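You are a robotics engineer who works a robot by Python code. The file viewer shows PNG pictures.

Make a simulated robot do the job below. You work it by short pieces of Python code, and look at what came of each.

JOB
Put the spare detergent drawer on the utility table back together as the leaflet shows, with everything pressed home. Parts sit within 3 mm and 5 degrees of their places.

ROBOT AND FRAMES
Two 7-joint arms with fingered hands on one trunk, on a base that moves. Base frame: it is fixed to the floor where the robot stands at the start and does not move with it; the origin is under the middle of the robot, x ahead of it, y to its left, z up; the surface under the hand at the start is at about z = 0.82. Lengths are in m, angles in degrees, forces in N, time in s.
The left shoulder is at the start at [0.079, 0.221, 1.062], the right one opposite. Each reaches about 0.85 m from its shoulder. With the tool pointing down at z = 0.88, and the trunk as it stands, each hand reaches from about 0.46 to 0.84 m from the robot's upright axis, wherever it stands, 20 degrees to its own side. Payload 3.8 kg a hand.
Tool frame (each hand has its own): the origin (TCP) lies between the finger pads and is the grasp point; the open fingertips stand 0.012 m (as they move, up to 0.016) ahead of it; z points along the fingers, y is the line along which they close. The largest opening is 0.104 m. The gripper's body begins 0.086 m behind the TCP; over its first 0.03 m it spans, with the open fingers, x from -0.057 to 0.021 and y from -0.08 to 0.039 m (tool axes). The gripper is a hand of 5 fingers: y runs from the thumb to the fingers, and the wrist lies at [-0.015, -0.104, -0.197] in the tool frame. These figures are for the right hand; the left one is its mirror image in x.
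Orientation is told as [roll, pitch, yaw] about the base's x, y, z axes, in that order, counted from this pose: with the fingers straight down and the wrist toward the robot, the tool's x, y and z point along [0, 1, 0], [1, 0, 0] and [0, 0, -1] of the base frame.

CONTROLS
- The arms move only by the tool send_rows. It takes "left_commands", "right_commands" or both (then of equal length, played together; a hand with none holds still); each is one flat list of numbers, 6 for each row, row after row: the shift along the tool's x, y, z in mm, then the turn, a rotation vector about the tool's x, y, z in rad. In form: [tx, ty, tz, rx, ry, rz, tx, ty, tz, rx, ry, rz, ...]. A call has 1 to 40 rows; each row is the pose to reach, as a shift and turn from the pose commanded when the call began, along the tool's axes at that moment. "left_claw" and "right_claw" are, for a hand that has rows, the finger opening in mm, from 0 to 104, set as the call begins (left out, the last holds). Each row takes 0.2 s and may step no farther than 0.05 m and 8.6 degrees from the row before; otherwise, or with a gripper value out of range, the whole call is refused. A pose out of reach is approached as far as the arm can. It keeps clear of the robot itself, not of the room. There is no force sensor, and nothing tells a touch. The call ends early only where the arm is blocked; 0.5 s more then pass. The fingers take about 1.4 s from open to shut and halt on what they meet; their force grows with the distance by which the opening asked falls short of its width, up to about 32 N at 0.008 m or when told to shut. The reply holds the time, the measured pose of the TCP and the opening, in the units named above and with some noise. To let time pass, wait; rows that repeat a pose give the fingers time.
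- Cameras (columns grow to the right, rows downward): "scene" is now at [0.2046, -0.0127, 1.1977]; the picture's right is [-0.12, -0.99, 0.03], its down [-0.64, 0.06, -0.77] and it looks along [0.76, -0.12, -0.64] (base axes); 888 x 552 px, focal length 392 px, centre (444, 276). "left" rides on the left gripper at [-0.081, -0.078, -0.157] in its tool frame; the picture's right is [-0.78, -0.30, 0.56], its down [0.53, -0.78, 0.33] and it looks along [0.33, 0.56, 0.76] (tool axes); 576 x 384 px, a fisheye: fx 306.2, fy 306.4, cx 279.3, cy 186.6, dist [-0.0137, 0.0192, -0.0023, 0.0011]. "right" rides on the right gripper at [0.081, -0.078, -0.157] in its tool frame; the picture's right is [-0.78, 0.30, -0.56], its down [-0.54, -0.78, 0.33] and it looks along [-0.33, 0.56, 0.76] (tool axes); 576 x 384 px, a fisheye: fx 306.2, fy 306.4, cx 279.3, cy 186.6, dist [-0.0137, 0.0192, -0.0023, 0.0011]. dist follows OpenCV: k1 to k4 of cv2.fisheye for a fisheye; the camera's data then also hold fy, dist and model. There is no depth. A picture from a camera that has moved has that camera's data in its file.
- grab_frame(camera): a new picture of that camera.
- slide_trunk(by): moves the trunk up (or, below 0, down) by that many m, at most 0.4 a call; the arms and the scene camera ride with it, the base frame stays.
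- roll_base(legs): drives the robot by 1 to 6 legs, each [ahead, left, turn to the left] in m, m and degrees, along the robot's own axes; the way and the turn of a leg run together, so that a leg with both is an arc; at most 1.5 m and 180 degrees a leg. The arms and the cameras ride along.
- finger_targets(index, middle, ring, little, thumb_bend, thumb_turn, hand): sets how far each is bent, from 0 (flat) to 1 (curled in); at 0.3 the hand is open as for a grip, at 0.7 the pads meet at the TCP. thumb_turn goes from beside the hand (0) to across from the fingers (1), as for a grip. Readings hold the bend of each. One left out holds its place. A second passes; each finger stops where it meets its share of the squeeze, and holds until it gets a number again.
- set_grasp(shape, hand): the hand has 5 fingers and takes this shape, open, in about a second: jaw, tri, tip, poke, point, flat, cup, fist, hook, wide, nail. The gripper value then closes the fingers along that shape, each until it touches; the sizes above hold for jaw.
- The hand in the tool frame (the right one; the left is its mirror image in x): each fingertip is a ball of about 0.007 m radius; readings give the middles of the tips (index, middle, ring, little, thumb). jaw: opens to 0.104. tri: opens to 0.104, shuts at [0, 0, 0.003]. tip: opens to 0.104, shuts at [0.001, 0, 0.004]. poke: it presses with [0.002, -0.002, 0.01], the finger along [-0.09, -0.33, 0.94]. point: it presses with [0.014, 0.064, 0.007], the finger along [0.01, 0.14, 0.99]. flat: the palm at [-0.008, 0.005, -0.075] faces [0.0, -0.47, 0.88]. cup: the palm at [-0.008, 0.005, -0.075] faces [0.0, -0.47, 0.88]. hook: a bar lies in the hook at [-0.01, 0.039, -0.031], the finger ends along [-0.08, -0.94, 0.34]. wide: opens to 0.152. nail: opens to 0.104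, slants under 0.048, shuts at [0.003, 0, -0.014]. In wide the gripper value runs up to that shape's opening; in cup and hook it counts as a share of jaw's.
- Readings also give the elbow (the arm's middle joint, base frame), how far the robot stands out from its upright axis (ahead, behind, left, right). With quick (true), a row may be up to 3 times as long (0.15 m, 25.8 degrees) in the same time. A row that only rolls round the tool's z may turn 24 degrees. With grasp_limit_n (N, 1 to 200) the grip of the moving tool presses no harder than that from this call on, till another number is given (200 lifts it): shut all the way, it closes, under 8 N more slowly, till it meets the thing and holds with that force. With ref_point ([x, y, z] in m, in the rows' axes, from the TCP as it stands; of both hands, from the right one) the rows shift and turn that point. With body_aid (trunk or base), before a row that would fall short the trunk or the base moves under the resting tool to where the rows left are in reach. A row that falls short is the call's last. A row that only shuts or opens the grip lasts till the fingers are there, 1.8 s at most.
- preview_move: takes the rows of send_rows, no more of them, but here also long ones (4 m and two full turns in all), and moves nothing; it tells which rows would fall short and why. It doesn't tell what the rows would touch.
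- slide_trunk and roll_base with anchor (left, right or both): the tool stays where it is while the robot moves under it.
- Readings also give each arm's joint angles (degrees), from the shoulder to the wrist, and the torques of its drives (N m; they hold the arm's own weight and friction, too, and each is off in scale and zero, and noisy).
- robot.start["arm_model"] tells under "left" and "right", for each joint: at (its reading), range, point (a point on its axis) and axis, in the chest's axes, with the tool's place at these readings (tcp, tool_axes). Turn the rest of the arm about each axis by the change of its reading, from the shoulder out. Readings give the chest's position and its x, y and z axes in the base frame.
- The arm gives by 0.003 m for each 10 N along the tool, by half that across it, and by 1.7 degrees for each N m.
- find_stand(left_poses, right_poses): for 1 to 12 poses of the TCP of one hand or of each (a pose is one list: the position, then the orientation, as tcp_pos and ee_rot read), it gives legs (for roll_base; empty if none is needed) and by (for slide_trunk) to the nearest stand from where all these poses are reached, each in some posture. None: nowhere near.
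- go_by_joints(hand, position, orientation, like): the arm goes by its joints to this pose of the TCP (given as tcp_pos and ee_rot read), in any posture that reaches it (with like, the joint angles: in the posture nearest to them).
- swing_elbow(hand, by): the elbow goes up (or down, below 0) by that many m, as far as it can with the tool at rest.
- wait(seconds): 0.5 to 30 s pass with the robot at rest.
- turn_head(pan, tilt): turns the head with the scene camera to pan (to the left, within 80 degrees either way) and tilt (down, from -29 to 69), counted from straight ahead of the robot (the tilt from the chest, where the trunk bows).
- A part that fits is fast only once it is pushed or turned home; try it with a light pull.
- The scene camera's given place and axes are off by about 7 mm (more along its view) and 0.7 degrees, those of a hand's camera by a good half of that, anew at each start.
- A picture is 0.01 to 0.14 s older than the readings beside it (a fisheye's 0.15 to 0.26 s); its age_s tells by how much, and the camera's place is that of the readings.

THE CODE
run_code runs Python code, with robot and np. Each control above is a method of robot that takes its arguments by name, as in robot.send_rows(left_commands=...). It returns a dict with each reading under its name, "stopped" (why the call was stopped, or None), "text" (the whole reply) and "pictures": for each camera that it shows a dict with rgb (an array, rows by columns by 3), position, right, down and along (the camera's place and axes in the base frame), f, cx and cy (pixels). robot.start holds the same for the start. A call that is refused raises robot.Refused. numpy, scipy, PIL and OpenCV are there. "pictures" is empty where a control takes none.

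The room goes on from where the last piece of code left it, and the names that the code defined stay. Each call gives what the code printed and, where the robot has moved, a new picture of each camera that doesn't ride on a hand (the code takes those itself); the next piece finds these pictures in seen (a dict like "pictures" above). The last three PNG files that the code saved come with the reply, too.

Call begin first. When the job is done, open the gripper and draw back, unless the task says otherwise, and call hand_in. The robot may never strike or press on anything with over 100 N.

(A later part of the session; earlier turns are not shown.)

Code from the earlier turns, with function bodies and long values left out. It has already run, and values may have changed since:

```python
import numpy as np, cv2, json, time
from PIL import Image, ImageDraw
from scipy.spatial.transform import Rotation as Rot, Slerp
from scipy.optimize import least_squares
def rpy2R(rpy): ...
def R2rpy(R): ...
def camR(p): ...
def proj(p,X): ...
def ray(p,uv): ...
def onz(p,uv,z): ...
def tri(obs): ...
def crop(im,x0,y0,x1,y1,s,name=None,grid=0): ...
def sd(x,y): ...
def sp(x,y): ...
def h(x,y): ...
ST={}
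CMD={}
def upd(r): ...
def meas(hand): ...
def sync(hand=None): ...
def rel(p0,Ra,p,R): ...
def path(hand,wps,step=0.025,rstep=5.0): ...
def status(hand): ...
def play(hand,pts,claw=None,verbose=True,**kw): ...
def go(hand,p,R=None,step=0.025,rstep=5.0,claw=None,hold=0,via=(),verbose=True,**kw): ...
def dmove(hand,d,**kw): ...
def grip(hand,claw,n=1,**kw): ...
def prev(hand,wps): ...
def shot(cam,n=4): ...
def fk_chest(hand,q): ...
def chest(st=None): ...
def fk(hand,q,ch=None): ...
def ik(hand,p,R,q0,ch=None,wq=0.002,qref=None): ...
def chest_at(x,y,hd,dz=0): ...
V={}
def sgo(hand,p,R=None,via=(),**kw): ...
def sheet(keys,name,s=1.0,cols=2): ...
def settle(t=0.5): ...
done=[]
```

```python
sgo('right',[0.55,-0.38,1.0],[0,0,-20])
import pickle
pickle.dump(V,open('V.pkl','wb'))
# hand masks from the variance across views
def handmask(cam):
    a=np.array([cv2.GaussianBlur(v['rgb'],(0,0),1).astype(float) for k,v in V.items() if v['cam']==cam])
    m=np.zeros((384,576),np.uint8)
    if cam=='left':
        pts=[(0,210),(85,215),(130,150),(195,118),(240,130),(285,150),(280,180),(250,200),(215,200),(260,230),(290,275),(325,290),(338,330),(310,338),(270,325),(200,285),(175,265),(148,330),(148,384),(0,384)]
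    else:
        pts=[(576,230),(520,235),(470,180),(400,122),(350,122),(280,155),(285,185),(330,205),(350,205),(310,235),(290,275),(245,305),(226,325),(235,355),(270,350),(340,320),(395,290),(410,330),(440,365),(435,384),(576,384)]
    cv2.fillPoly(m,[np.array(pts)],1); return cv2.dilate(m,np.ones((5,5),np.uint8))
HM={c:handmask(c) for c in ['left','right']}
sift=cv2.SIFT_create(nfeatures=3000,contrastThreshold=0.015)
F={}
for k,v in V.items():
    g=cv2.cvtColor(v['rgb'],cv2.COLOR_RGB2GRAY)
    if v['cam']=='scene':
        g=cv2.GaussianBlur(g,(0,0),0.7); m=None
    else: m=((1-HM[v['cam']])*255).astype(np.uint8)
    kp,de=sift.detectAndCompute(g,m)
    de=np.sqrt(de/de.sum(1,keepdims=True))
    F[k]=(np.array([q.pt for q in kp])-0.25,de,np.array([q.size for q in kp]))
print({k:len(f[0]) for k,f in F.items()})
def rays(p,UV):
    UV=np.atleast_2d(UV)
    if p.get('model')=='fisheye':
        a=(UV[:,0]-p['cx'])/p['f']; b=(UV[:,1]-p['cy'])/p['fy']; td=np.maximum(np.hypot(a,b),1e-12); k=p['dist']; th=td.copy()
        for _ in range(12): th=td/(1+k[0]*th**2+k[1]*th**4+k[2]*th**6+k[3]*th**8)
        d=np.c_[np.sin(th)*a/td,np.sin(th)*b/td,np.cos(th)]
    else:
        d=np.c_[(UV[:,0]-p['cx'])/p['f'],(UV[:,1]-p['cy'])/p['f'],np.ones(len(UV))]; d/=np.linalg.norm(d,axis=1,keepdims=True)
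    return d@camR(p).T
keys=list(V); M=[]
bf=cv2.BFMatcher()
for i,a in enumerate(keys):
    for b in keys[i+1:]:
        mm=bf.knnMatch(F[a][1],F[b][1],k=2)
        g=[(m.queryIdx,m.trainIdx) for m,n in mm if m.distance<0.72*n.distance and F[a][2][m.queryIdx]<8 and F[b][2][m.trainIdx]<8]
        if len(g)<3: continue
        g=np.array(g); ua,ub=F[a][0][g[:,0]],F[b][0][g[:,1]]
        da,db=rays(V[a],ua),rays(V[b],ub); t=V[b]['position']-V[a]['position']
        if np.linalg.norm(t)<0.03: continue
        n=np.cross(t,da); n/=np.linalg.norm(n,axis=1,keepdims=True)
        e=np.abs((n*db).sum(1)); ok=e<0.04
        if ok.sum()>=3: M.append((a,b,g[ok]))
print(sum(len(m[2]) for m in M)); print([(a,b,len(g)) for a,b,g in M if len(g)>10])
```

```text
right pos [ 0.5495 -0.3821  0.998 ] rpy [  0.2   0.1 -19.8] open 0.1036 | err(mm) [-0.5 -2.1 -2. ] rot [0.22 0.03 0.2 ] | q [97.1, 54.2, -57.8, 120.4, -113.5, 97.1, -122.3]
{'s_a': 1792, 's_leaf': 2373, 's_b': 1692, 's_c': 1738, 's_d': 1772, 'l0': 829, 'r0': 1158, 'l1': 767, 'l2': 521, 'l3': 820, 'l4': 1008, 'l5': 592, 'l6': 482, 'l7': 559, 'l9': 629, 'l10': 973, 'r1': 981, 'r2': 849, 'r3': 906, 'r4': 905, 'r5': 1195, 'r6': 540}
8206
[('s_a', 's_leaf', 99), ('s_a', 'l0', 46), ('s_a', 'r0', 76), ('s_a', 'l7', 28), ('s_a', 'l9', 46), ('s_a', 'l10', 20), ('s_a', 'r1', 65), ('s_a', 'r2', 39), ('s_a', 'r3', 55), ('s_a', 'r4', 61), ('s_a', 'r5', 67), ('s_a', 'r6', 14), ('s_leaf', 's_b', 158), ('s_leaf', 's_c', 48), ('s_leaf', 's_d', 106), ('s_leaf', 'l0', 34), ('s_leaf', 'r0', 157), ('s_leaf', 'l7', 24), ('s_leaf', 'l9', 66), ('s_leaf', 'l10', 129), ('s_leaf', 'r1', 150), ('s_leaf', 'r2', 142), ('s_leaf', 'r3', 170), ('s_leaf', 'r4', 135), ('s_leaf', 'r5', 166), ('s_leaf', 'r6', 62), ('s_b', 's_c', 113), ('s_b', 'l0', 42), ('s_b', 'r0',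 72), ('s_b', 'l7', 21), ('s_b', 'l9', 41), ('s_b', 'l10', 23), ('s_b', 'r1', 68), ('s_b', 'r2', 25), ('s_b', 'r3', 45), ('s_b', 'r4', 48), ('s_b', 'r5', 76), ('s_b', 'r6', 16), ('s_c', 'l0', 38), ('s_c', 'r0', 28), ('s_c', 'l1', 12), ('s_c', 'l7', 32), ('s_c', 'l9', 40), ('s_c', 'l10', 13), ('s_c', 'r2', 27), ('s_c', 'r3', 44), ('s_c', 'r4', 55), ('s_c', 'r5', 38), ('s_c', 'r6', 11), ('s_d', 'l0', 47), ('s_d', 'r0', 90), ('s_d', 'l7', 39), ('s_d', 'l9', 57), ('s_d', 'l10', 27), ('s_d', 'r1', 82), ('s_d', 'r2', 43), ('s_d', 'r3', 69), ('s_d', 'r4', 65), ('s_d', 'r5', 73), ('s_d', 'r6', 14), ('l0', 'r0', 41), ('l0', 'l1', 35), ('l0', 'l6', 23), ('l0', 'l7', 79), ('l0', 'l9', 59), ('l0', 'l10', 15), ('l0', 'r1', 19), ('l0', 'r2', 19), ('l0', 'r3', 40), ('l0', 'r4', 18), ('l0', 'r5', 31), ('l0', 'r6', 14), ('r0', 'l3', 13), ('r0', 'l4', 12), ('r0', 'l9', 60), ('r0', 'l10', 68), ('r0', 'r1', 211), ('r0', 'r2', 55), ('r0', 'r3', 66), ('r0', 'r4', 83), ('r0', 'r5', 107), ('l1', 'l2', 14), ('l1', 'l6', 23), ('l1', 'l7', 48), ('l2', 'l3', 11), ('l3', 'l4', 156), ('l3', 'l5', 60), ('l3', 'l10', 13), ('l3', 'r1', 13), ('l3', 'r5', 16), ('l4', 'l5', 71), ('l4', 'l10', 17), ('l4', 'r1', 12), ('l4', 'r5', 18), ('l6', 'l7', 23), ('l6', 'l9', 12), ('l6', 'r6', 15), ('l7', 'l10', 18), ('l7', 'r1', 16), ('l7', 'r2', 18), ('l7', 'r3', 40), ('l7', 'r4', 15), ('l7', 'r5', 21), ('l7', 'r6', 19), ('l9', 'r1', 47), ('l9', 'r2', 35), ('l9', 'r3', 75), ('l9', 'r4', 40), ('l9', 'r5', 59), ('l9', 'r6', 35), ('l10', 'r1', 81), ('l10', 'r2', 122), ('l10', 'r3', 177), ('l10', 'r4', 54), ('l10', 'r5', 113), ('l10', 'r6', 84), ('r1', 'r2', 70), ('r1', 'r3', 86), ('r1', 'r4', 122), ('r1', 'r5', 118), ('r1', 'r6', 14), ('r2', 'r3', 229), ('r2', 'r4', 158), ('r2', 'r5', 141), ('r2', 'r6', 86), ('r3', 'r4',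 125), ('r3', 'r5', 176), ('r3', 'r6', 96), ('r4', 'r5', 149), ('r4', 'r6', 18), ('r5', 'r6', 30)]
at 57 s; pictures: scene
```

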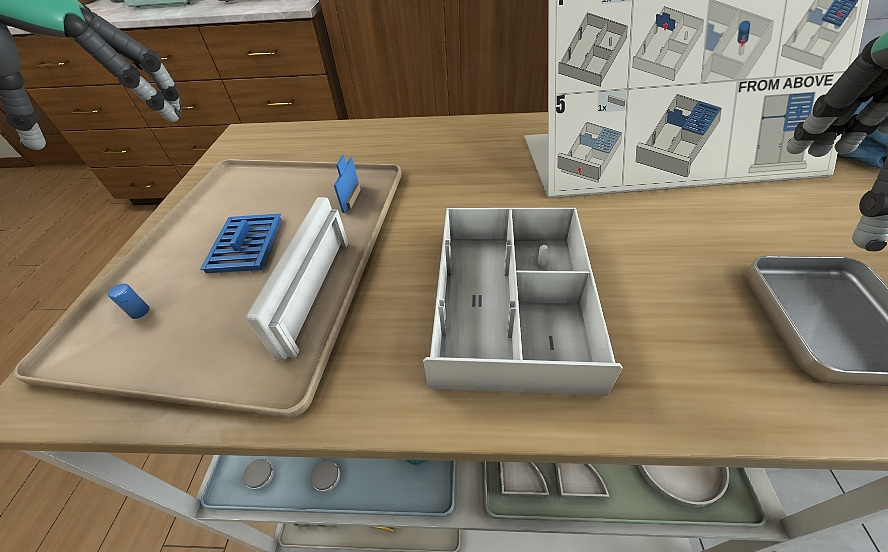

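```python
par={}
def find(x):
    while par.setdefault(x,x)!=x:
        par[x]=par[par[x]]; x=par[x]
    return x
def key(k,i): return (k,round(F[k][0][i][0],1),round(F[k][0][i][1],1))
for a,b,g in M:
    for i,j in g: par[find(key(a,i))]=find(key(b,j))
T={}
for x in list(par): T.setdefault(find(x),[]).append(x)
tracks=[t for t in T.values() if len(t)==len({x[0] for x in t}) and len(t)>=2 and not all(V[x[0]]['cam']=='scene' for x in t)]
print(len(tracks),sum(len(t)>=3 for t in tracks))
CAL={c:np.zeros(6) for c in ['scene','left','right']}
def cal(p,c=None,extra=None):
    if 'raw' in p: p=p['raw']
    c=CAL[p['cam']] if c is None else c
    if extra is not None: c=c+extra
    R=camR(p); q=dict(p); q['raw']=p
    q['position']=np.array(p['position'])+R@(c[:3]/1000)
    R2=R@Rot.from_rotvec(np.radians(c[3:6])).as_matrix()
    q['right'],q['down'],q['along']=R2.T
    return q
def build(tracks):
    ti=np.array([i for i,t in enumerate(tracks) for x in t]); vi=np.array([keys.index(x[0]) for t in tracks for x in t]); uv=np.array([x[1:] for t in tracks for x in t])
    dc=np.zeros((len(ti),3))
    for j,k in enumerate(keys):
        m=vi==j
        if m.any(): dc[m]=rays(V[k],uv[m])@camR(V[k])
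    return ti,vi,uv,dc
cams=['scene','left','right']
def ba_res(x,B,per):
    ti,vi,uv,dc=B; n=ti.max()+1
    Ps=[cal(V[k],x[6*cams.index(V[k]['cam']):][:6],x[18+6*j:24+6*j] if per else None) for j,k in enumerate(keys)]
    O=np.array([p['position'] for p in Ps])[vi]; Rs=np.array([np.array([p['right'],p['down'],p['along']]).T for p in Ps])[vi]
    d=np.einsum('nij,nj->ni',Rs,dc); Mx=np.eye(3)-d[:,:,None]*d[:,None,:]; w=np.ones(len(ti))
    for it in range(2):
        A=np.zeros((n,3,3)); b=np.zeros((n,3))
        np.add.at(A,ti,Mx*w[:,None,None]); np.add.at(b,ti,np.einsum('nij,nj->ni',Mx,O)*w[:,None])
        X=np.linalg.solve(A+1e-9*np.eye(3),b[:,:,None])[:,:,0]; dist=np.linalg.norm(X[ti]-O,axis=1); w=1/dist**2
    c=np.einsum('nji,nj->ni',Rs,(X[ti]-O)/dist[:,None])
    e=(c-dc)*320
    return e,X
def ba(tracks,x0,per,fs):
    B=build(tracks)
    def f(x):
        e,X=ba_res(x,B,per); nn=np.linalg.norm(e,axis=1,keepdims=True)
        e=e*np.sqrt(fs**2*np.log1p((nn/fs)**2))/np.maximum(nn,1e-9)/0.4
        pr=x[:18]/np.tile([7,7,7,.7,.7,.7],3)
        if per: pr=np.r_[pr,x[18:]/np.tile([.4,.4,.4,.05,.05,.05],len(keys))]
        return np.r_[e.ravel(),pr]
    s=least_squares(f,x0,max_nfev=25,x_scale='jac'); e,X=ba_res(s.x,B,per)
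    return s,np.linalg.norm(e,axis=1),X,B
s,e,X,B=ba(tracks,np.zeros(18),False,2.0)
print(s.x.reshape(-1,6),np.median(e))
mx=np.zeros(len(tracks)); np.maximum.at(mx,B[0],e)
tr2=[t for t,m in zip(tracks,mx) if m<2]
s,e,X,B=ba(tr2,s.x,False,0.7)
print(len(tr2),s.x.reshape(-1,6),np.median(e))
print({k:(round(np.median(e[B[1]==j]),2),int((B[1]==j).sum())) for j,k in enumerate(keys)})
s2,e,X,B=ba(tr2,np.r_[s.x,np.zeros(6*len(keys))],True,0.7)
print(np.median(e)); print(s2.x[:18].reshape(-1,6))
print(np.sqrt(np.diag(np.linalg.inv(s2.jac.T@s2.jac)))[:18].reshape(-1,6))
for j,k in enumerate(keys): print(k,np.round(s2.x[18+6*j:24+6*j],2))
```

```text
1228 574
[[-7.7802 -3.0458 14.9209 -0.0243  0.0069 -0.4922]
 [-0.5548  4.8846 -9.7824 -0.1282 -0.0901  0.264 ]
 [-1.0466 -1.3245  0.9166 -0.5393 -0.022  -0.339 ]] 0.538819515274443
1043 [[-8.2637 -4.162  15.1837 -0.1207  0.1052 -0.4103]
 [-0.3566  4.3707 -9.623  -0.0974 -0.0705  0.2867]
 [-1.043  -1.0808  1.278  -0.5761  0.0248 -0.2523]] 0.43479713997929126
{'s_a': (np.float64(0.25), 133), 's_leaf': (np.float64(0.27), 296), 's_b': (np.float64(0.33), 114), 's_c': (np.float64(0.43), 88), 's_d': (np.float64(0.24), 153), 'l0': (np.float64(0.52), 131), 'r0': (np.float64(0.33), 285), 'l1': (np.float64(0.36), 78), 'l2': (np.float64(0.65), 27), 'l3': (np.float64(0.63), 160), 'l4': (np.float64(0.73), 174), 'l5': (np.float64(0.7), 70), 'l6': (np.float64(0.43), 41), 'l7': (np.float64(0.35), 104), 'l9': (np.float64(0.4), 104), 'l10': (np.float64(0.38), 201), 'r1': (np.float64(0.72), 263), 'r2': (np.float64(0.71), 212), 'r3': (np.float64(0.35), 238), 'r4': (np.float64(0.97), 220), 'r5': (np.float64(0.31), 243), 'r6': (np.float64(0.48), 86)}
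0.20076713282500713
[[-8.0069 -4.9075 14.5391 -0.1857  0.0453 -0.3876]
 [-2.3944  5.0668 -9.3637  0.0217  0.1201  0.2314]
 [-1.0393 -1.1098  2.5094 -0.5069  0.0552 -0.1996]]
[[0.466  0.7988 0.6782 0.0525 0.0488 0.0459]
 [0.6138 0.4393 0.7127 0.0458 0.0428 0.0463]
 [0.544  0.5316 0.715  0.0491 0.0459 0.0461]]
s_a [-0.05  0.06  0.02  0.01 -0.01  0.01]
s_leaf [ 0.11 -0.18  0.43 -0.01  0.04  0.01]
s_b [-0.04  0.18 -0.46 -0.02 -0.   -0.01]
s_c [-0.03 -0.22  0.08  0.01 -0.02  0.01]
s_d [-0.01  0.15 -0.03  0.   -0.   -0.02]
l0 [-0.68  0.38  0.38 -0.06 -0.04  0.08]
r0 [ 0.2   0.1  -0.17  0.02 -0.01 -0.05]
l1 [ 0.23 -0.12  0.31  0.02  0.   -0.07]
l2 [-0.02  0.05 -0.21  0.03  0.05  0.07]
l3 [-0.21  0.39 -0.37  0.06 -0.13 -0.01]
l4 [-0.57 -1.44  0.9   0.01  0.17  0.04]
l5 [ 0.73  0.93 -0.87 -0.04 -0.05 -0.05]
l6 [-0.06 -0.21 -0.54 -0.01 -0.03 -0.07]
l7 [ 0.1   0.27 -0.64  0.    0.05 -0.02]
l9 [ 0.22 -0.02  0.02  0.01  0.08  0.1 ]
l10 [ 0.25 -0.22  0.98 -0.01 -0.09 -0.05]
r1 [-0.82  0.25 -0.12 -0.04 -0.14  0.07]
r2 [-0.43 -0.59  0.38  0.03  0.03 -0.09]
r3 [ 0.73 -0.57  0.48 -0.02 -0.03  0.03]
r4 [ 1.26  0.22 -0.44  0.01  0.1   0.03]
r5 [-1.04  0.35 -0.1  -0.    0.03  0.  ]
r6 [ 0.09  0.24 -0.   -0.01  0.01 -0.  ]
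at 57 s; pictures: none, as the robot has not moved
```

```python
for i,c in enumerate(cams): CAL[c]=s2.x[6*i:6*i+6].copy()
C={k:cal(V[k],None,s2.x[18+6*j:24+6*j]) for j,k in enumerate(keys)}
MAPX=X.copy(); MAPT=tr2
def tips(hand,st=None):
    st=st or ST
    return np.array(st[hand+'_tcp_pos'])+np.array(st[hand+'_fingertips'])@rpy2R(st[hand+'_ee_rot']).T
def overlay(p,box,s,pts=(),segs=(),circ=(),col=(255,0,0),name=None,grid=0,base=None):
    x0,y0,x1,y1=[int(b) for b in box]; x0=max(x0,0); y0=max(y0,0)
    c=base or crop(p,x0,y0,x1,y1,s,None,grid); d=ImageDraw.Draw(c)
    f=lambda uv:[((u-x0+.5)*s,(v-y0+.5)*s) for u,v in np.atleast_2d(uv)]
    for X in pts:
        (u,v),=f(proj(p,X)); d.line([(u-4,v),(u+4,v)],fill=col); d.line([(u,v-4),(u,v+4)],fill=col)
    for a,b in segs:
        d.line(f(proj(p,np.linspace(a,b,10))),fill=col,width=1)
    for X,r in circ:
        (u,v),=f(proj(p,X)); rr=r/np.linalg.norm(X-p['position'])*p['f']*s; d.ellipse([u-rr,v-rr,u+rr,v+rr],outline=col)
    if name: c.save(name)
    return c
def tile(ims,cols,name):
    w=max(i.size[0] for i in ims); hh=max(i.size[1] for i in ims)
    o=Image.new('RGB',(w*cols,hh*((len(ims)+cols-1)//cols)))
    for i,m in enumerate(ims): o.paste(m,(i%cols*w,i//cols*hh))
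    o.save(name)
ims=[]
for k,hd,box in [('l5','left',(200,120,360,350)),('r4','right',(210,120,370,360))]:
    p=cal(V[k]); tp=tips(hd,V[k]['st'])
    c=overlay(p,box,4,circ=[(x,0.007) for x in tp])
    c=overlay(V[k],box,4,circ=[(x,0.007) for x in tp],col=(0,255,0),base=c); ims.append(c)
tile(ims,2,'tips.png')
def ortho(p,O,U,Vv,ur,vr,res=0.0002):
    us=np.arange(ur[0],ur[1],res*np.sign(ur[1]-ur[0])); vs=np.arange(vr[0],vr[1],res*np.sign(vr[1]-vr[0]))
    G=O+us[None,:,None]*U+vs[:,None,None]*Vv
    uv=proj(p,G.reshape(-1,3)).reshape(len(vs),len(us),2).astype(np.float32)
    im=Image.fromarray(cv2.remap(p['rgb'],uv[...,0],uv[...,1],cv2.INTER_CUBIC)); d=ImageDraw.Draw(im)
    for u in range(int(np.ceil(min(ur)*100)),int(np.floor(max(ur)*100))+1):
        x=abs(u/100-ur[0])/res; d.line([(x,0),(x,6)],fill=(255,0,0)); d.text((x-6,7),str(u*10),fill=(255,0,0))
    for v in range(int(np.ceil(min(vr)*100)),int(np.floor(max(vr)*100))+1):
        y=abs(v/100-vr[0])/res; d.line([(0,y),(6,y)],fill=(255,0,0)); d.text((8,y-5),str(v*10),fill=(255,0,0))
    return im
def t13(k,x,y):
    return (C[k],np.array([(x%748+.5)/1.3-.5,(y%499+.5)/1.3-.5]))
print('RL',tri([t13('l7',460,706),t13('l9',1124,807),t13('r1',22,114),t13('r2',891,162),t13('r3',255,627),t13('r6',1037,1292)]))
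print('RR',tri([t13('l7',617,594),t13('l9',1198,621),t13('r1',192,191),t13('r2',1065,314),t13('r3',398,760),t13('r4',1000,692)]))
print('FL',tri([t13('l7',596,980),t13('l9',1423,935),t13('r3',38,848),t13('l10',695,1322)]))
print('FR',tri([t13('l9',1483,661),t13('r1',112,484),t13('l10',579,1104)]))
print('I',tri([t13('l7',705,811),t13('l9',1393,733),t13('r1',72,383),t13('r2',877,472),t13('r3',231,903),t13('l10',551,1212)]))
print('II',tri([t13('l7',585,809),t13('l9',1295,815),t13('r2',827,338),t13('r3',189,780),t13('r6',957,1437)]))
```

```text
RL (array([ 0.7291, -0.1059,  0.876 ]), [array([0.1, 0.3]), array([-0.8, -0.4]), array([-0. ,  0.1]), array([-0.8,  0.2]), array([-0.1,  0.7]), array([ 0.7, -0.6])])
RR (array([ 0.7042, -0.2625,  0.876 ]), [array([ 0.2, -0.6]), array([-0.2,  0. ]), array([-0.5,  0.3]), array([-0.3, -0.1]), array([ 0.1, -0.6]), array([-0. ,  0.9])])
FL (array([ 0.5136, -0.0656,  0.8697]), [array([-0.1, -0.2]), array([ 0.1, -0.4]), array([-0.3, -0. ]), array([0.1, 0.1])])
FR (array([ 0.4867, -0.2336,  0.8727]), [array([0.5, 0.4]), array([-0. ,  0.1]), array([-0.7,  0.1])])
I (array([ 0.5485, -0.1971,  0.8247]), [array([ 0.1, -0. ]), array([0.1, 0.4]), array([0.5, 0.1]), array([-0.6,  0.3]), array([ 0.4, -0.4]), array([-0.1, -0. ])])
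II (array([ 0.6151, -0.1278,  0.8256]), [array([0.2, 0.3]), array([-0.2,  0.5]), array([0.2, 0.1]), array([ 0.4, -0.2]), array([0. , 0.1])])
at 57 s; pictures: tips.png
```

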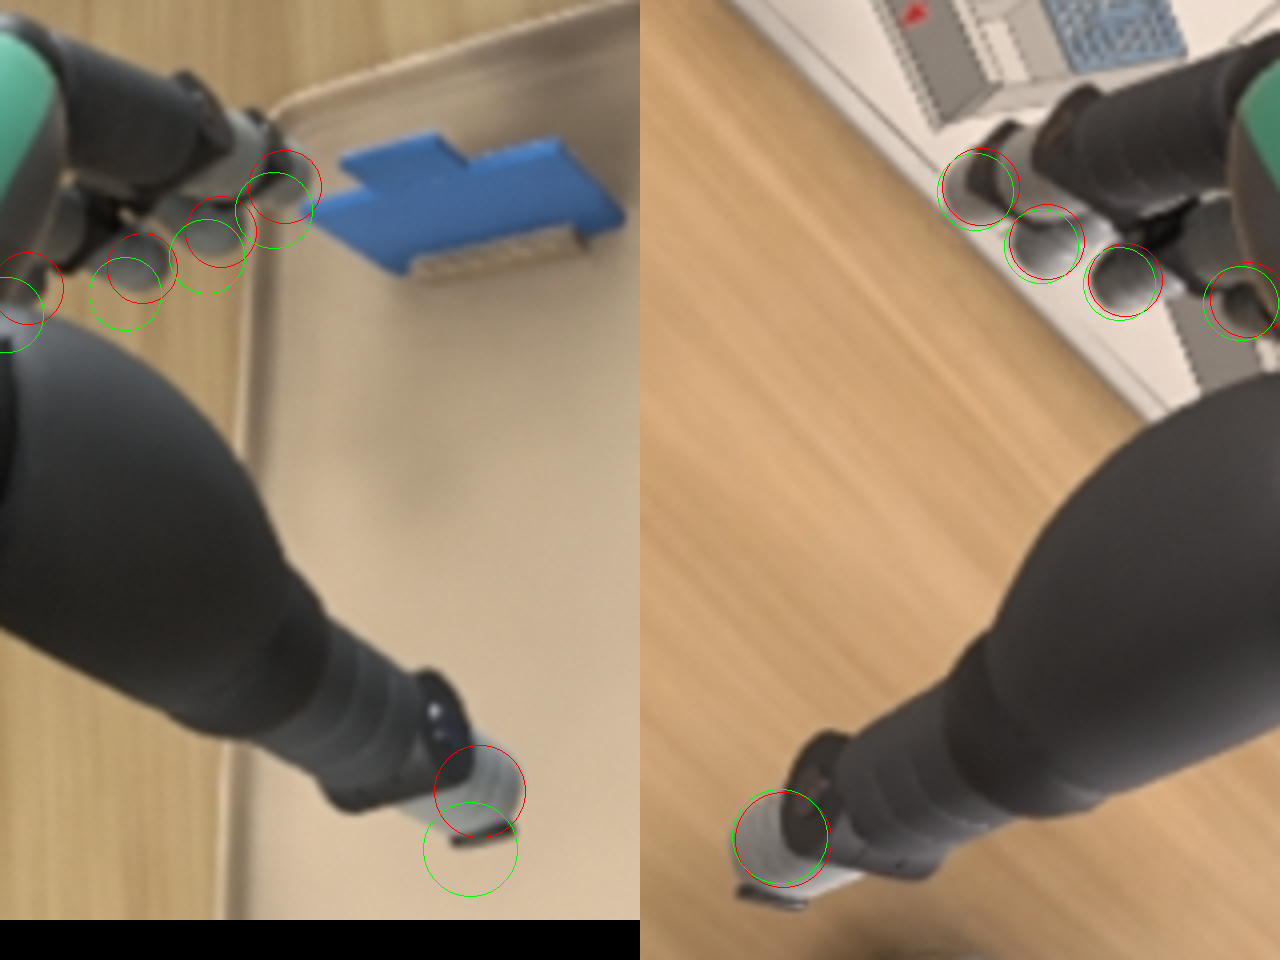

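```python
yaw=-9.05; Rd=Rot.from_euler('z',yaw,degrees=True).as_matrix()
Od=np.array([0.50015,-0.1496,0.875])
ims=[ortho(C[k],Od,Rd[:,1],Rd[:,0],(0.1,-0.1),(0.235,-0.015),0.00027) for k in ['l9','r3']]
tile(ims,2,'o1.png')
ims=[ortho(C[k],Od,Rd[:,1],Rd[:,0],(0.1,-0.1),(0.235,-0.015),0.00027) for k in ['s_d','r2']]
tile(ims,2,'o2.png')
ims=[ortho(C[k],Od,Rd[:,1],Rd[:,0],(0.1,-0.1),(0.235,-0.015),0.00027) for k in ['l7','l10']]
tile(ims,2,'o3.png')
```

```text
at 57 s; pictures: o1.png, o2.png, o3.png
```

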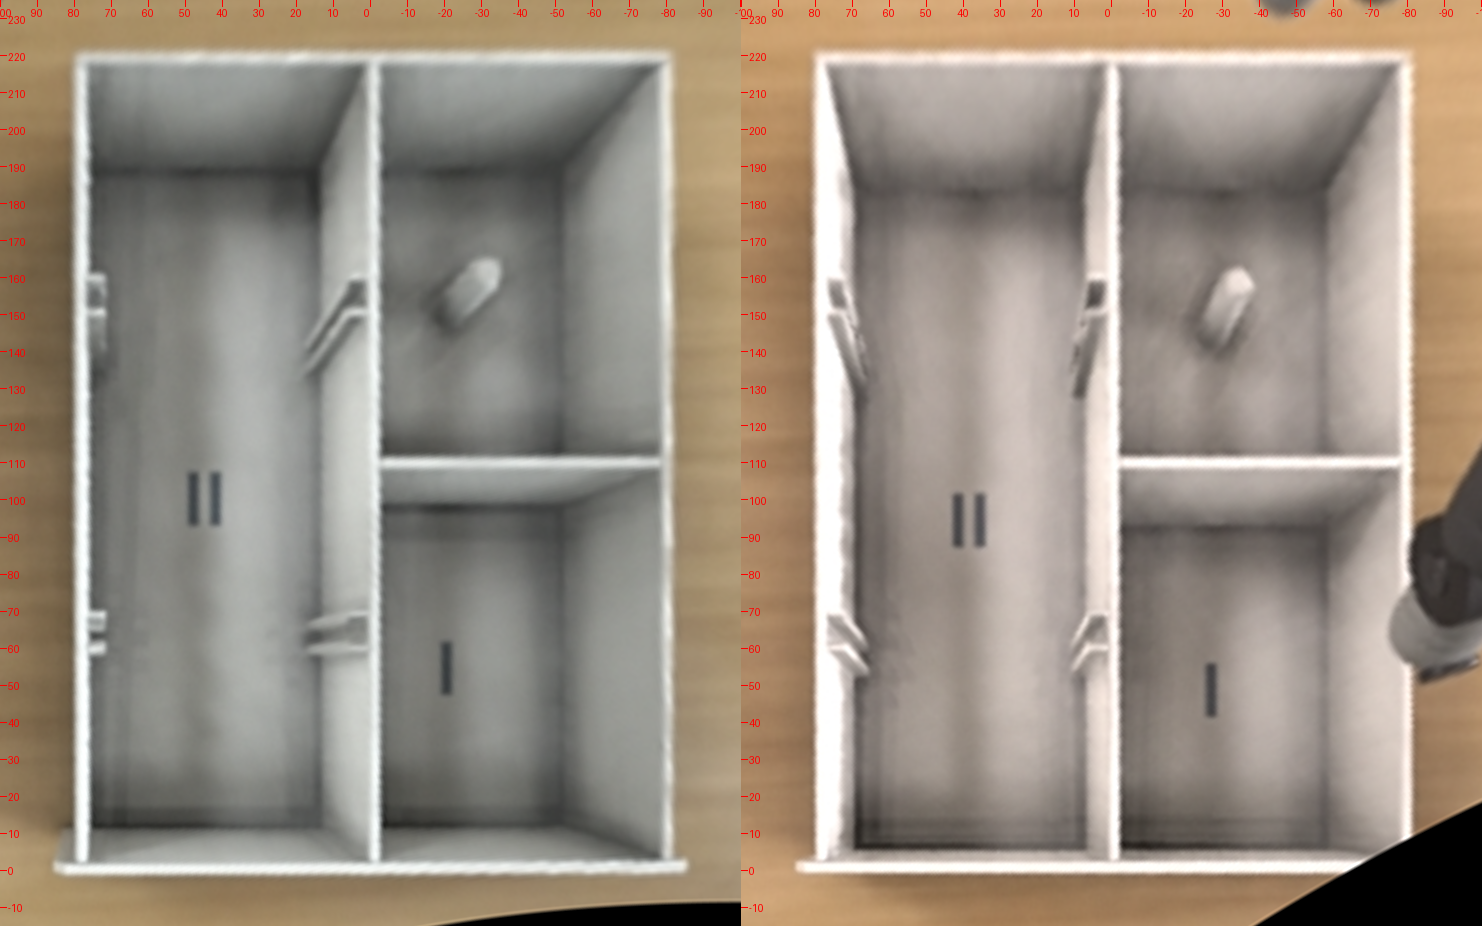

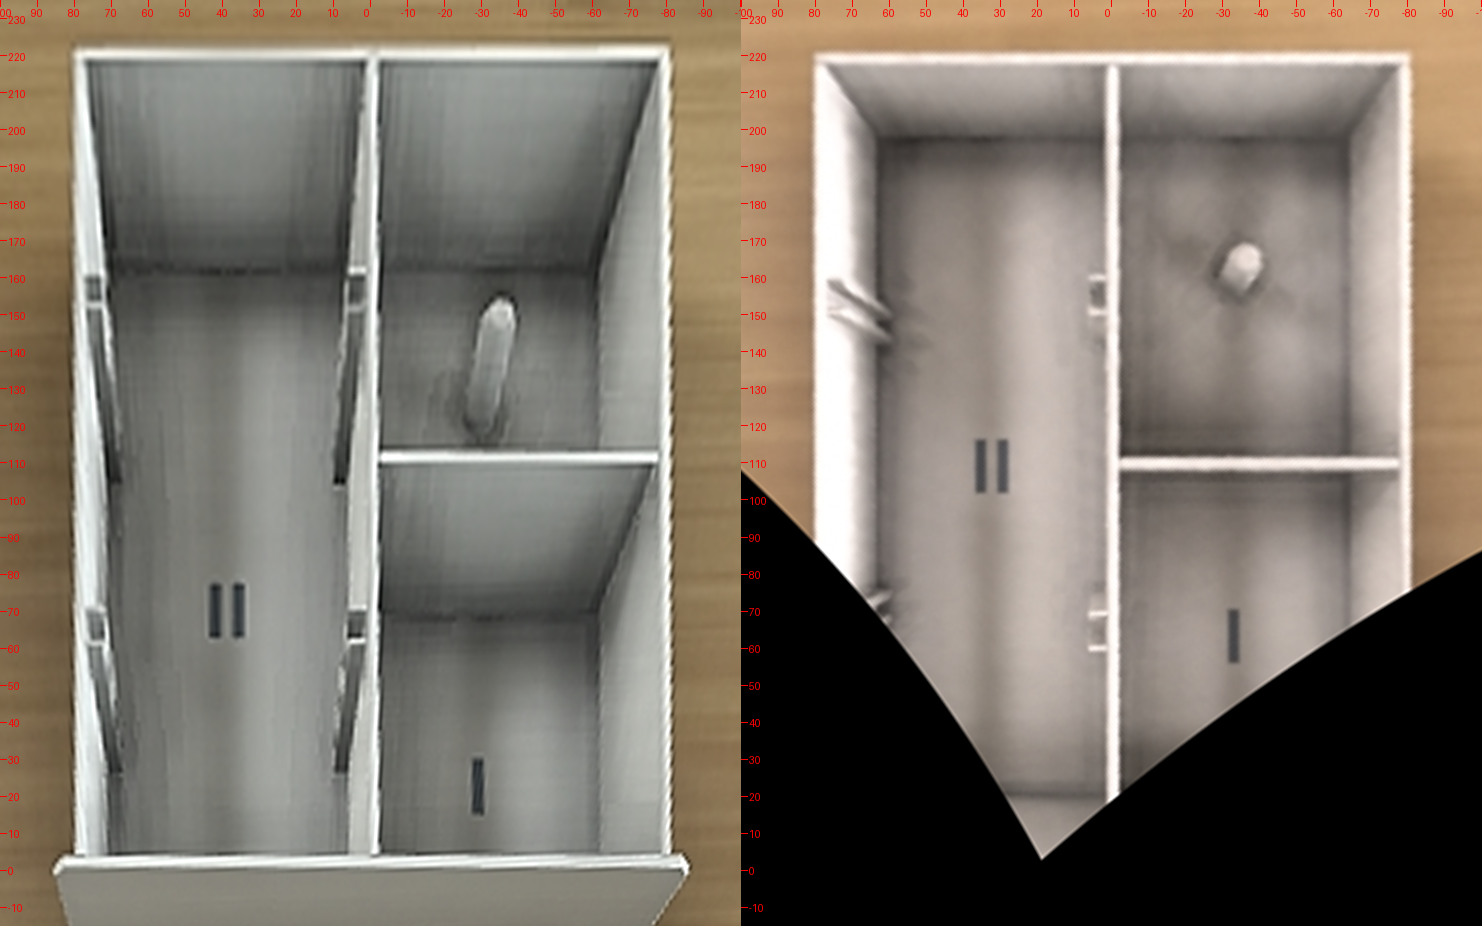

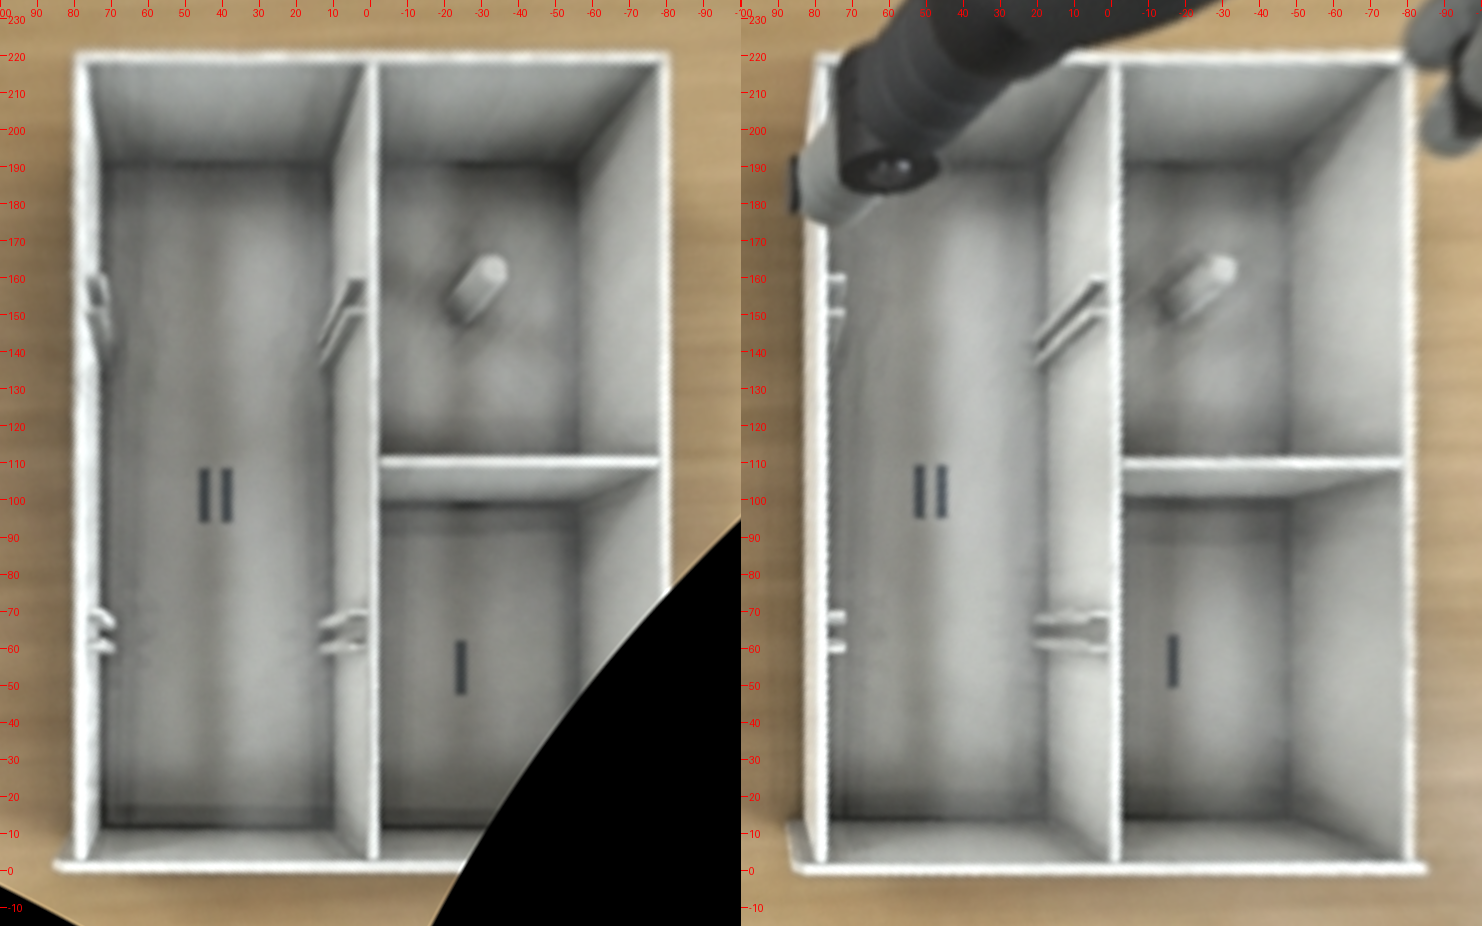

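```python
def around(k,X,r,s=None,size=480,**kw):
    p=C[k] if isinstance(k,str) else k
    u,v=proj(p,X); rp=r/np.linalg.norm(np.array(X)-p['position'])*p['f']*(1.15 if p['cam']=='scene' else 1)
    s=s or size/(2*rp)
    c=overlay(p,(u-rp,v-rp,u+rp,v+rp),s,grid=10,**kw)
    if isinstance(k,str): ImageDraw.Draw(c).text((30,30),k,fill=(255,255,0))
    return c
tile([around(k,[0.83,0.04,0.86],0.055) for k in ['l5','l6','r6','l9','s_c','l2']],3,'div.png')
```

```text
at 57 s; pictures: div.png
```

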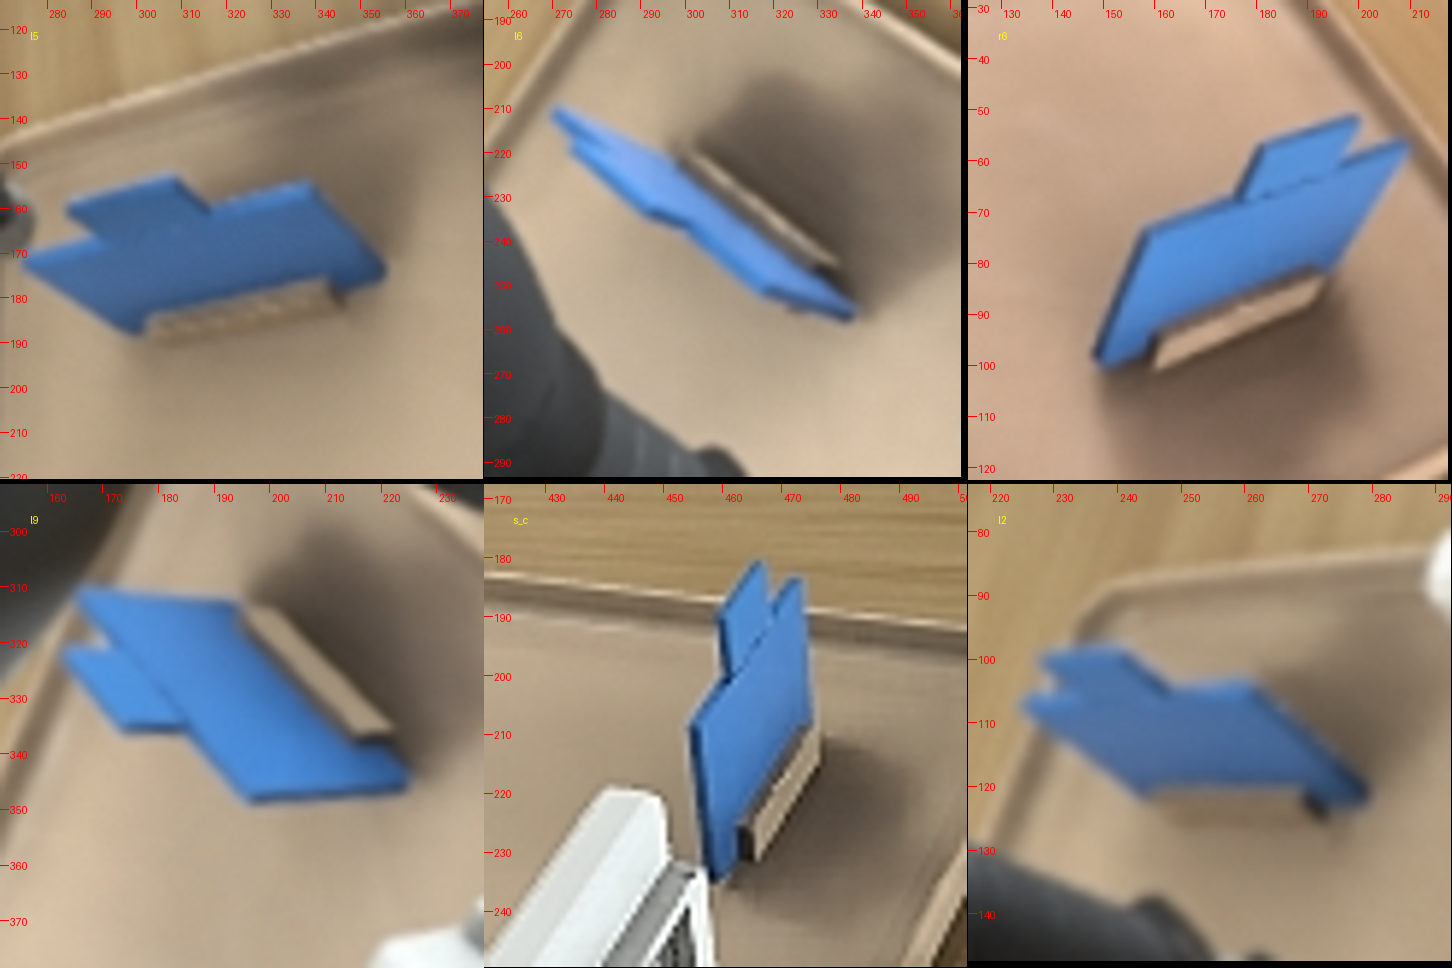

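```python
src=r'''
from scipy.special import erf
from scipy.ndimage import map_coordinates
class Solid:
    def __init__(s,N,D,ids,edges): s.N,s.D,s.ids,s.edges=np.array(N,float),np.array(D,float),ids,edges
def box(x0,x1,y0,y1,z0,z1,mat=0,use=True):
    lo=np.array([min(x0,x1),min(y0,y1),min(z0,z1)])/1000; hi=np.array([max(x0,x1),max(y0,y1),max(z0,z1)])/1000
    N=np.r_[np.eye(3),-np.eye(3)]; D=np.r_[hi,-lo]; E=[]
    for a in range(3):
        b,c=(a+1)%3,(a+2)%3
        for vb in (lo[b],hi[b]):
            for vc in (lo[c],hi[c]):
                p=np.zeros(3); p[b]=vb; p[c]=vc; q=p.copy(); p[a]=lo[a]; q[a]=hi[a]; E.append((p,q))
    s=Solid(N,D,[hash((mat,i,round(D[i]*5000))) for i in range(6)],E); s.use=use; s.cyl=None; return s
def cyl(x,y,r,z0,z1,mat=0,use=True,n=24):
    a=np.arange(n)*2*np.pi/n; c=np.array([x,y,0])/1000; r/=1000; z0/=1000; z1/=1000
    Nn=np.c_[np.cos(a),np.sin(a),0*a]
    N=np.r_[Nn,[[0,0,1],[0,0,-1]]]; D=np.r_[Nn@c+r*np.cos(np.pi/n),z1,-z0]
    b=a+np.pi/n; P=c+r*np.c_[np.cos(b),np.sin(b),0*b]; E=[]
    for i in range(n):
        for z in (z0,z1): E.append((P[i]+[0,0,z],P[(i+1)%n]+[0,0,z]))
    for i in range(n): E.append((P[i]+[0,0,z0],P[i]+[0,0,z1]))
    s=Solid(N,D,[hash((mat,'c',round(r*5000)))]*n+[hash((mat,2,round(z1*5000))),hash((mat,5,round(-z0*5000)))],E); s.use=use; s.cyl=n; return s
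def rays(p,UV):
    UV=np.atleast_2d(UV)
    if p.get('model')=='fisheye':
        a=(UV[:,0]-p['cx'])/p['f']; b=(UV[:,1]-p['cy'])/p['fy']; td=np.maximum(np.hypot(a,b),1e-12); k=p['dist']; th=td.copy()
        for _ in range(6): th=td/(1+k[0]*th**2+k[1]*th**4+k[2]*th**6+k[3]*th**8)
        d=np.c_[np.sin(th)*a/td,np.sin(th)*b/td,np.cos(th)]
    else:
        d=np.c_[(UV[:,0]-p['cx'])/p['f'],(UV[:,1]-p['cy'])/p['f'],np.ones(len(UV))]; d/=np.linalg.norm(d,axis=1,keepdims=True)
    return d@camR(p).T
def cast(objs,o,d):
    """objs: list of (solids,(t,R)); gives depth and face id"""
    T=np.full(len(d),np.inf); I=np.zeros(len(d),np.int64)
    for oi,(S,(t,R)) in enumerate(objs):
        oo=R.T@(o-t); dd=d@R
        for s in S:
            den=dd@s.N.T; num=s.D-s.N@oo
            with np.errstate(divide='ignore',invalid='ignore'): tt=num/den
            ent=np.where(den<0,tt,-np.inf); ex=np.where(den>=0,np.where(den==0,np.where(num<0,-np.inf,np.inf),tt),np.inf)
            j=ent.argmax(1); te=ent[np.arange(len(d)),j]; tx=ex.min(1)
            h=(te<tx)&(te>0)&(te<T-1e-7)
            T[h]=te[h]; I[h]=(np.array(s.ids,np.int64)[j[h]]//4+oi+1)
    return T,I
def esamples(p,S,pose,occ=(),gap=4.0):
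    t,R=pose; o=np.array(p['position']); oo=R.T@(o-t); out=[]
    for si,s in enumerate(S):
        if not s.use: continue
        for ei,(a,b) in enumerate(s.edges):
            if s.cyl and ei>=2*s.cyl:
                i=ei-2*s.cyl; f1=s.N[i]@oo>s.D[i]; j=(i+1)%s.cyl; f2=s.N[j]@oo>s.D[j]
                if f1==f2: continue
            uv=proj(p,[t+R@a,t+R@b]); L=np.linalg.norm(uv[1]-uv[0])
            if s.cyl and ei<2*s.cyl: fr=[0.5]
            else:
                if L<4.5: continue
                n=max(1,int((L-2)/gap)); fr=(1+(np.arange(n)+.5)*(L-2)/n)/L
            out+=[(si,ei,f) for f in fr]
    if not out: return []
    X=epts(S,pose,out); d=X-o; dist=np.linalg.norm(d,axis=1); d/=dist[:,None]
    T,I=cast([(S,pose)]+list(occ),o,d); uv=proj(p,X); H,W=p['rgb'].shape[:2]
    ok=(T>dist-0.0003)&(uv[:,0]>6)&(uv[:,0]<W-7)&(uv[:,1]>6)&(uv[:,1]<H-7)&(d@np.array(p['along'])>0.2)
    m=p.get('mask')
    if m is None and p['cam'] in HM and p.get('usemask',True): m=HM[p['cam']]
    if m is not None:
        ok&=m[np.clip(uv[:,1].round().astype(int),0,H-1),np.clip(uv[:,0].round().astype(int),0,W-1)]==0
    return [x for x,k in zip(out,ok) if k]
def epts(S,pose,sm,df=0):
    t,R=pose
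    A=np.array([S[si].edges[ei][0] for si,ei,f in sm]); B=np.array([S[si].edges[ei][1] for si,ei,f in sm]); f=np.array([x[2] for x in sm])[:,None]+df
    return t+(A+(B-A)*f)@R.T
def emeasure(p,S,pose,occ=(),rng=2.0,gap=4.0):
    sm=esamples(p,S,pose,occ,gap)
    if not sm: return [],None,None,None
    uv=proj(p,epts(S,pose,sm)); tg=proj(p,epts(S,pose,sm,0.01))-uv; tg/=np.linalg.norm(tg,axis=1,keepdims=True); nm=np.c_[-tg[:,1],tg[:,0]]
    sig=0.6 if p['cam']=='scene' else 0.95
    hw=2.5+rng if p['cam']=='scene' else 3.5+rng
    ss=np.arange(-hw-rng-1+.0625,hw+rng+1,0.125*2); ss=np.r_[-ss[ss>0][::-1],ss[ss>0]]
    P=uv[:,None,:]+ss[None,:,None]*nm[:,None,:]
    T,I=cast([(S,pose)]+list(occ),np.array(p['position']),rays(p,P.reshape(-1,2))); I=I.reshape(len(sm),-1)
    xs=np.arange(-hw,hw+.01,0.5); im=p['rgb'].astype(np.float32); prof=0
    for a in (-1,0,1):
        Q=uv[:,None,:]+xs[None,:,None]*nm[:,None,:]+a*tg[:,None,:]
        prof=prof+np.stack([map_coordinates(im[...,c],[Q[...,1],Q[...,0]],order=1,mode='nearest') for c in range(3)],-1)/3
    ds=np.arange(-rng,rng+.01,0.25); keep=[]; dl=[]; wt=[]; mid=len(ss)//2
    for i in range(len(sm)):
        if I[i,mid-1]==I[i,mid]: continue
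        ch=np.nonzero(I[i,1:]!=I[i,:-1])[0]; tr=(ss[ch]+ss[ch+1])/2
        A=0.5*(1+erf((xs[None,:,None]-ds[:,None,None]-tr[None,None,:])/(sig*2**.5)))
        A=np.concatenate([np.ones((len(ds),len(xs),1)),np.broadcast_to((xs/hw)[None,:,None],(len(ds),len(xs),1)),A],2)
        reg=np.diag(np.r_[0,0.5,np.full(len(tr),0.02)])
        G=np.einsum('dxi,dxj->dij',A,A)+reg; b=np.einsum('dxi,xc->dic',A,prof[i])
        co=np.linalg.solve(G,b); cost=(prof[i]**2).sum()-(co*b).sum((1,2))
        j=cost.argmin()
        if j==0 or j==len(ds)-1: continue
        cu=(cost[j-1]+cost[j+1]-2*cost[j]); d=ds[j]+0.25*0.5*(cost[j-1]-cost[j+1])/cu
        var=(cost[j]/(len(xs)*3)+2.0)*12/(cu/0.0625/2)
        if var>1.0: continue
        keep.append(i); dl.append(d); wt.append(1/np.sqrt(var+0.15**2))
    if not keep: return [],None,None,None
    return [sm[i] for i in keep],uv[keep]+np.array(dl)[:,None]*nm[keep],nm[keep],np.array(wt)
def fit(views,model,x0,free,occ=(),iters=(3,2,1.5),prior=None,vshift=0,verbose=True,gap=4.0):
    """model(dict)->(solids,pose). vshift: sigma (px) of a free image shift for each view"""
    x=dict(x0); nv=len(views); sh=np.zeros((nv,2))
    for rng in iters:
        S,pose=model(x); Ms=[]
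        for p,s_ in zip(views,sh):
            q=dict(p); q['cx']=p['cx']+s_[0]; q['cy']=p['cy']+s_[1]
            Ms.append(emeasure(q,S,pose,occ,rng,gap))
        def res(z,raw=False):
            y=dict(x); y.update(zip(free,z)); S,pose=model(y); o=[]; s2=z[len(free):].reshape(-1,2) if vshift else sh
            for p,(sm,uv,nm,w),s_ in zip(views,Ms,s2):
                if not sm: 
                    if raw: o.append(np.zeros(0))
                    continue
                e=((proj(p,epts(S,pose,sm))+s_-uv)*nm).sum(1)
                if raw: o.append(e); continue
                e=e*w; o.append(np.sign(e)*np.sqrt(4*np.log1p(e*e/4))*0.5)
            if raw: return o
            if prior: o.append(np.array([(y[k]-x0[k])/s for k,s in prior.items()]))
            if vshift: o.append(s2.ravel()/vshift)
            return np.concatenate(o)
        z0=np.r_[[x[k] for k in free],sh.ravel() if vshift else []]
        s=least_squares(lambda u:res(u+z0-1),np.ones(len(z0)),diff_step=1e-3,max_nfev=15); z=s.x+z0-1
        rr=res(z,True); x.update(zip(free,z))
        if vshift: sh=z[len(free):].reshape(-1,2)
    sd=np.sqrt(np.diag(np.linalg.pinv(s.jac.T@s.jac)))
    if verbose:
        print(' '.join('%s=%.2f(%.2f)'%(k,x[k],e) for k,e in zip(free,sd)))
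        print('  views n/med:',[(len(e),round(float(np.median(np.abs(e))),2) if len(e) else None) for e in rr], 'shifts' if vshift else '', np.round(sh,1).tolist() if vshift else '')
    return x
def P6(x):
    return np.array([x['x'],x['y'],x['z']])/1000,Rot.from_euler('xyz',[x.get('roll',0),x.get('pitch',0),x['yaw']],degrees=True).as_matrix()
def vis_pts(p,objs,gap=1.5):
    out=[]
    for i,(S,pose) in enumerate(objs):
        q=dict(p); q['usemask']=False; q.pop('mask',None)
        sm=esamples(q,S,pose,[o for j,o in enumerate(objs) if j!=i],gap)
        if sm: out.append(epts(S,pose,sm))
    return np.concatenate(out) if out else np.zeros((0,3))
def show(k,X,r,objs=(),size=480,pts=(),circ=()):
    p=C[k] if isinstance(k,str) else k
    u,v=proj(p,X); rp=r/np.linalg.norm(np.array(X)-p['position'])*p['f']*(1.15 if p['cam']=='scene' else 1)
    s=size/(2*rp); x0,y0=max(0,int(u-rp)),max(0,int(v-rp))
    c=overlay(p,(x0,y0,x0+2*rp,y0+2*rp),s,grid=10 if s>3.5 else 20,pts=pts,circ=circ); d=ImageDraw.Draw(c)
    if len(objs):
        P=vis_pts(p,objs)
        for a,b in (proj(p,P) if len(P) else []):
            a=(a-x0+.5)*s; b=(b-y0+.5)*s; d.rectangle([a-.6,b-.6,a+.6,b+.6],fill=(255,0,0))
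    d.text((30,30),k if isinstance(k,str) else p['cam'],fill=(255,255,0))
    return c
'''
open('h4.py','w').write(src); exec(src)
for nme,obs in [('near shoulder',[('l5',(338.5,154)),('l6',(316,250.5)),('r6',(158,73)),('l9',(196.5,348.5)),('s_c',(455,207))]),
 ('far shoulder',[('l5',(274,172)),('l6',(269.5,210.5)),('r6',(209.5,56)),('l9',(164.5,311)),('s_c',(472.5,183))]),
 ('tab near',[('l5',(308,153.5)),('r6',(181,57)),('l9',(174,336)),('s_c',(460,189))]),
 ('tab far',[('l5',(284,160)),('r6',(199.5,51)),('l9',(162,321.5)),('s_c',(466.5,180.5))]),
 ('near bot',[('l5',(356,174)),('l6',(338.5,256.5)),('r6',(148.5,99.5)),('l9',(225,345)),('s_c',(458.5,235))])]:
    print(nme,tri([(C[k],np.array(uv)) for k,uv in obs]))
```

```text
near shoulder (array([0.8066, 0.045 , 0.8788]), [array([-0.1,  0.2]), array([1.3, 0.3]), array([0.7, 0. ]), array([-1.3,  0. ]), array([-0.2,  0.6])])
far shoulder (array([0.8796, 0.0278, 0.877 ]), [array([-0.1, -0.1]), array([-0.,  0.]), array([ 0.4, -0.1]), array([0.5, 0.3]), array([-0. , -0.1])])
tab near (array([0.83  , 0.0396, 0.8947]), [array([ 0.1, -0.2]), array([ 0.3, -0. ]), array([-0.6, -0.2]), array([-0.3,  0.5])])
tab far (array([0.8561, 0.0334, 0.8947]), [array([-0. , -0.1]), array([ 0.9, -0.1]), array([0.5, 0.4]), array([-0.3, -0. ])])
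near bot (array([0.808 , 0.0442, 0.828 ]), [array([-0.2, -0.2]), array([-0.2,  0.4]), array([0.5, 0.1]), array([0.3, 0.5]), array([0.2, 0. ])])
at 57 s; pictures: none, as the robot has not moved
```

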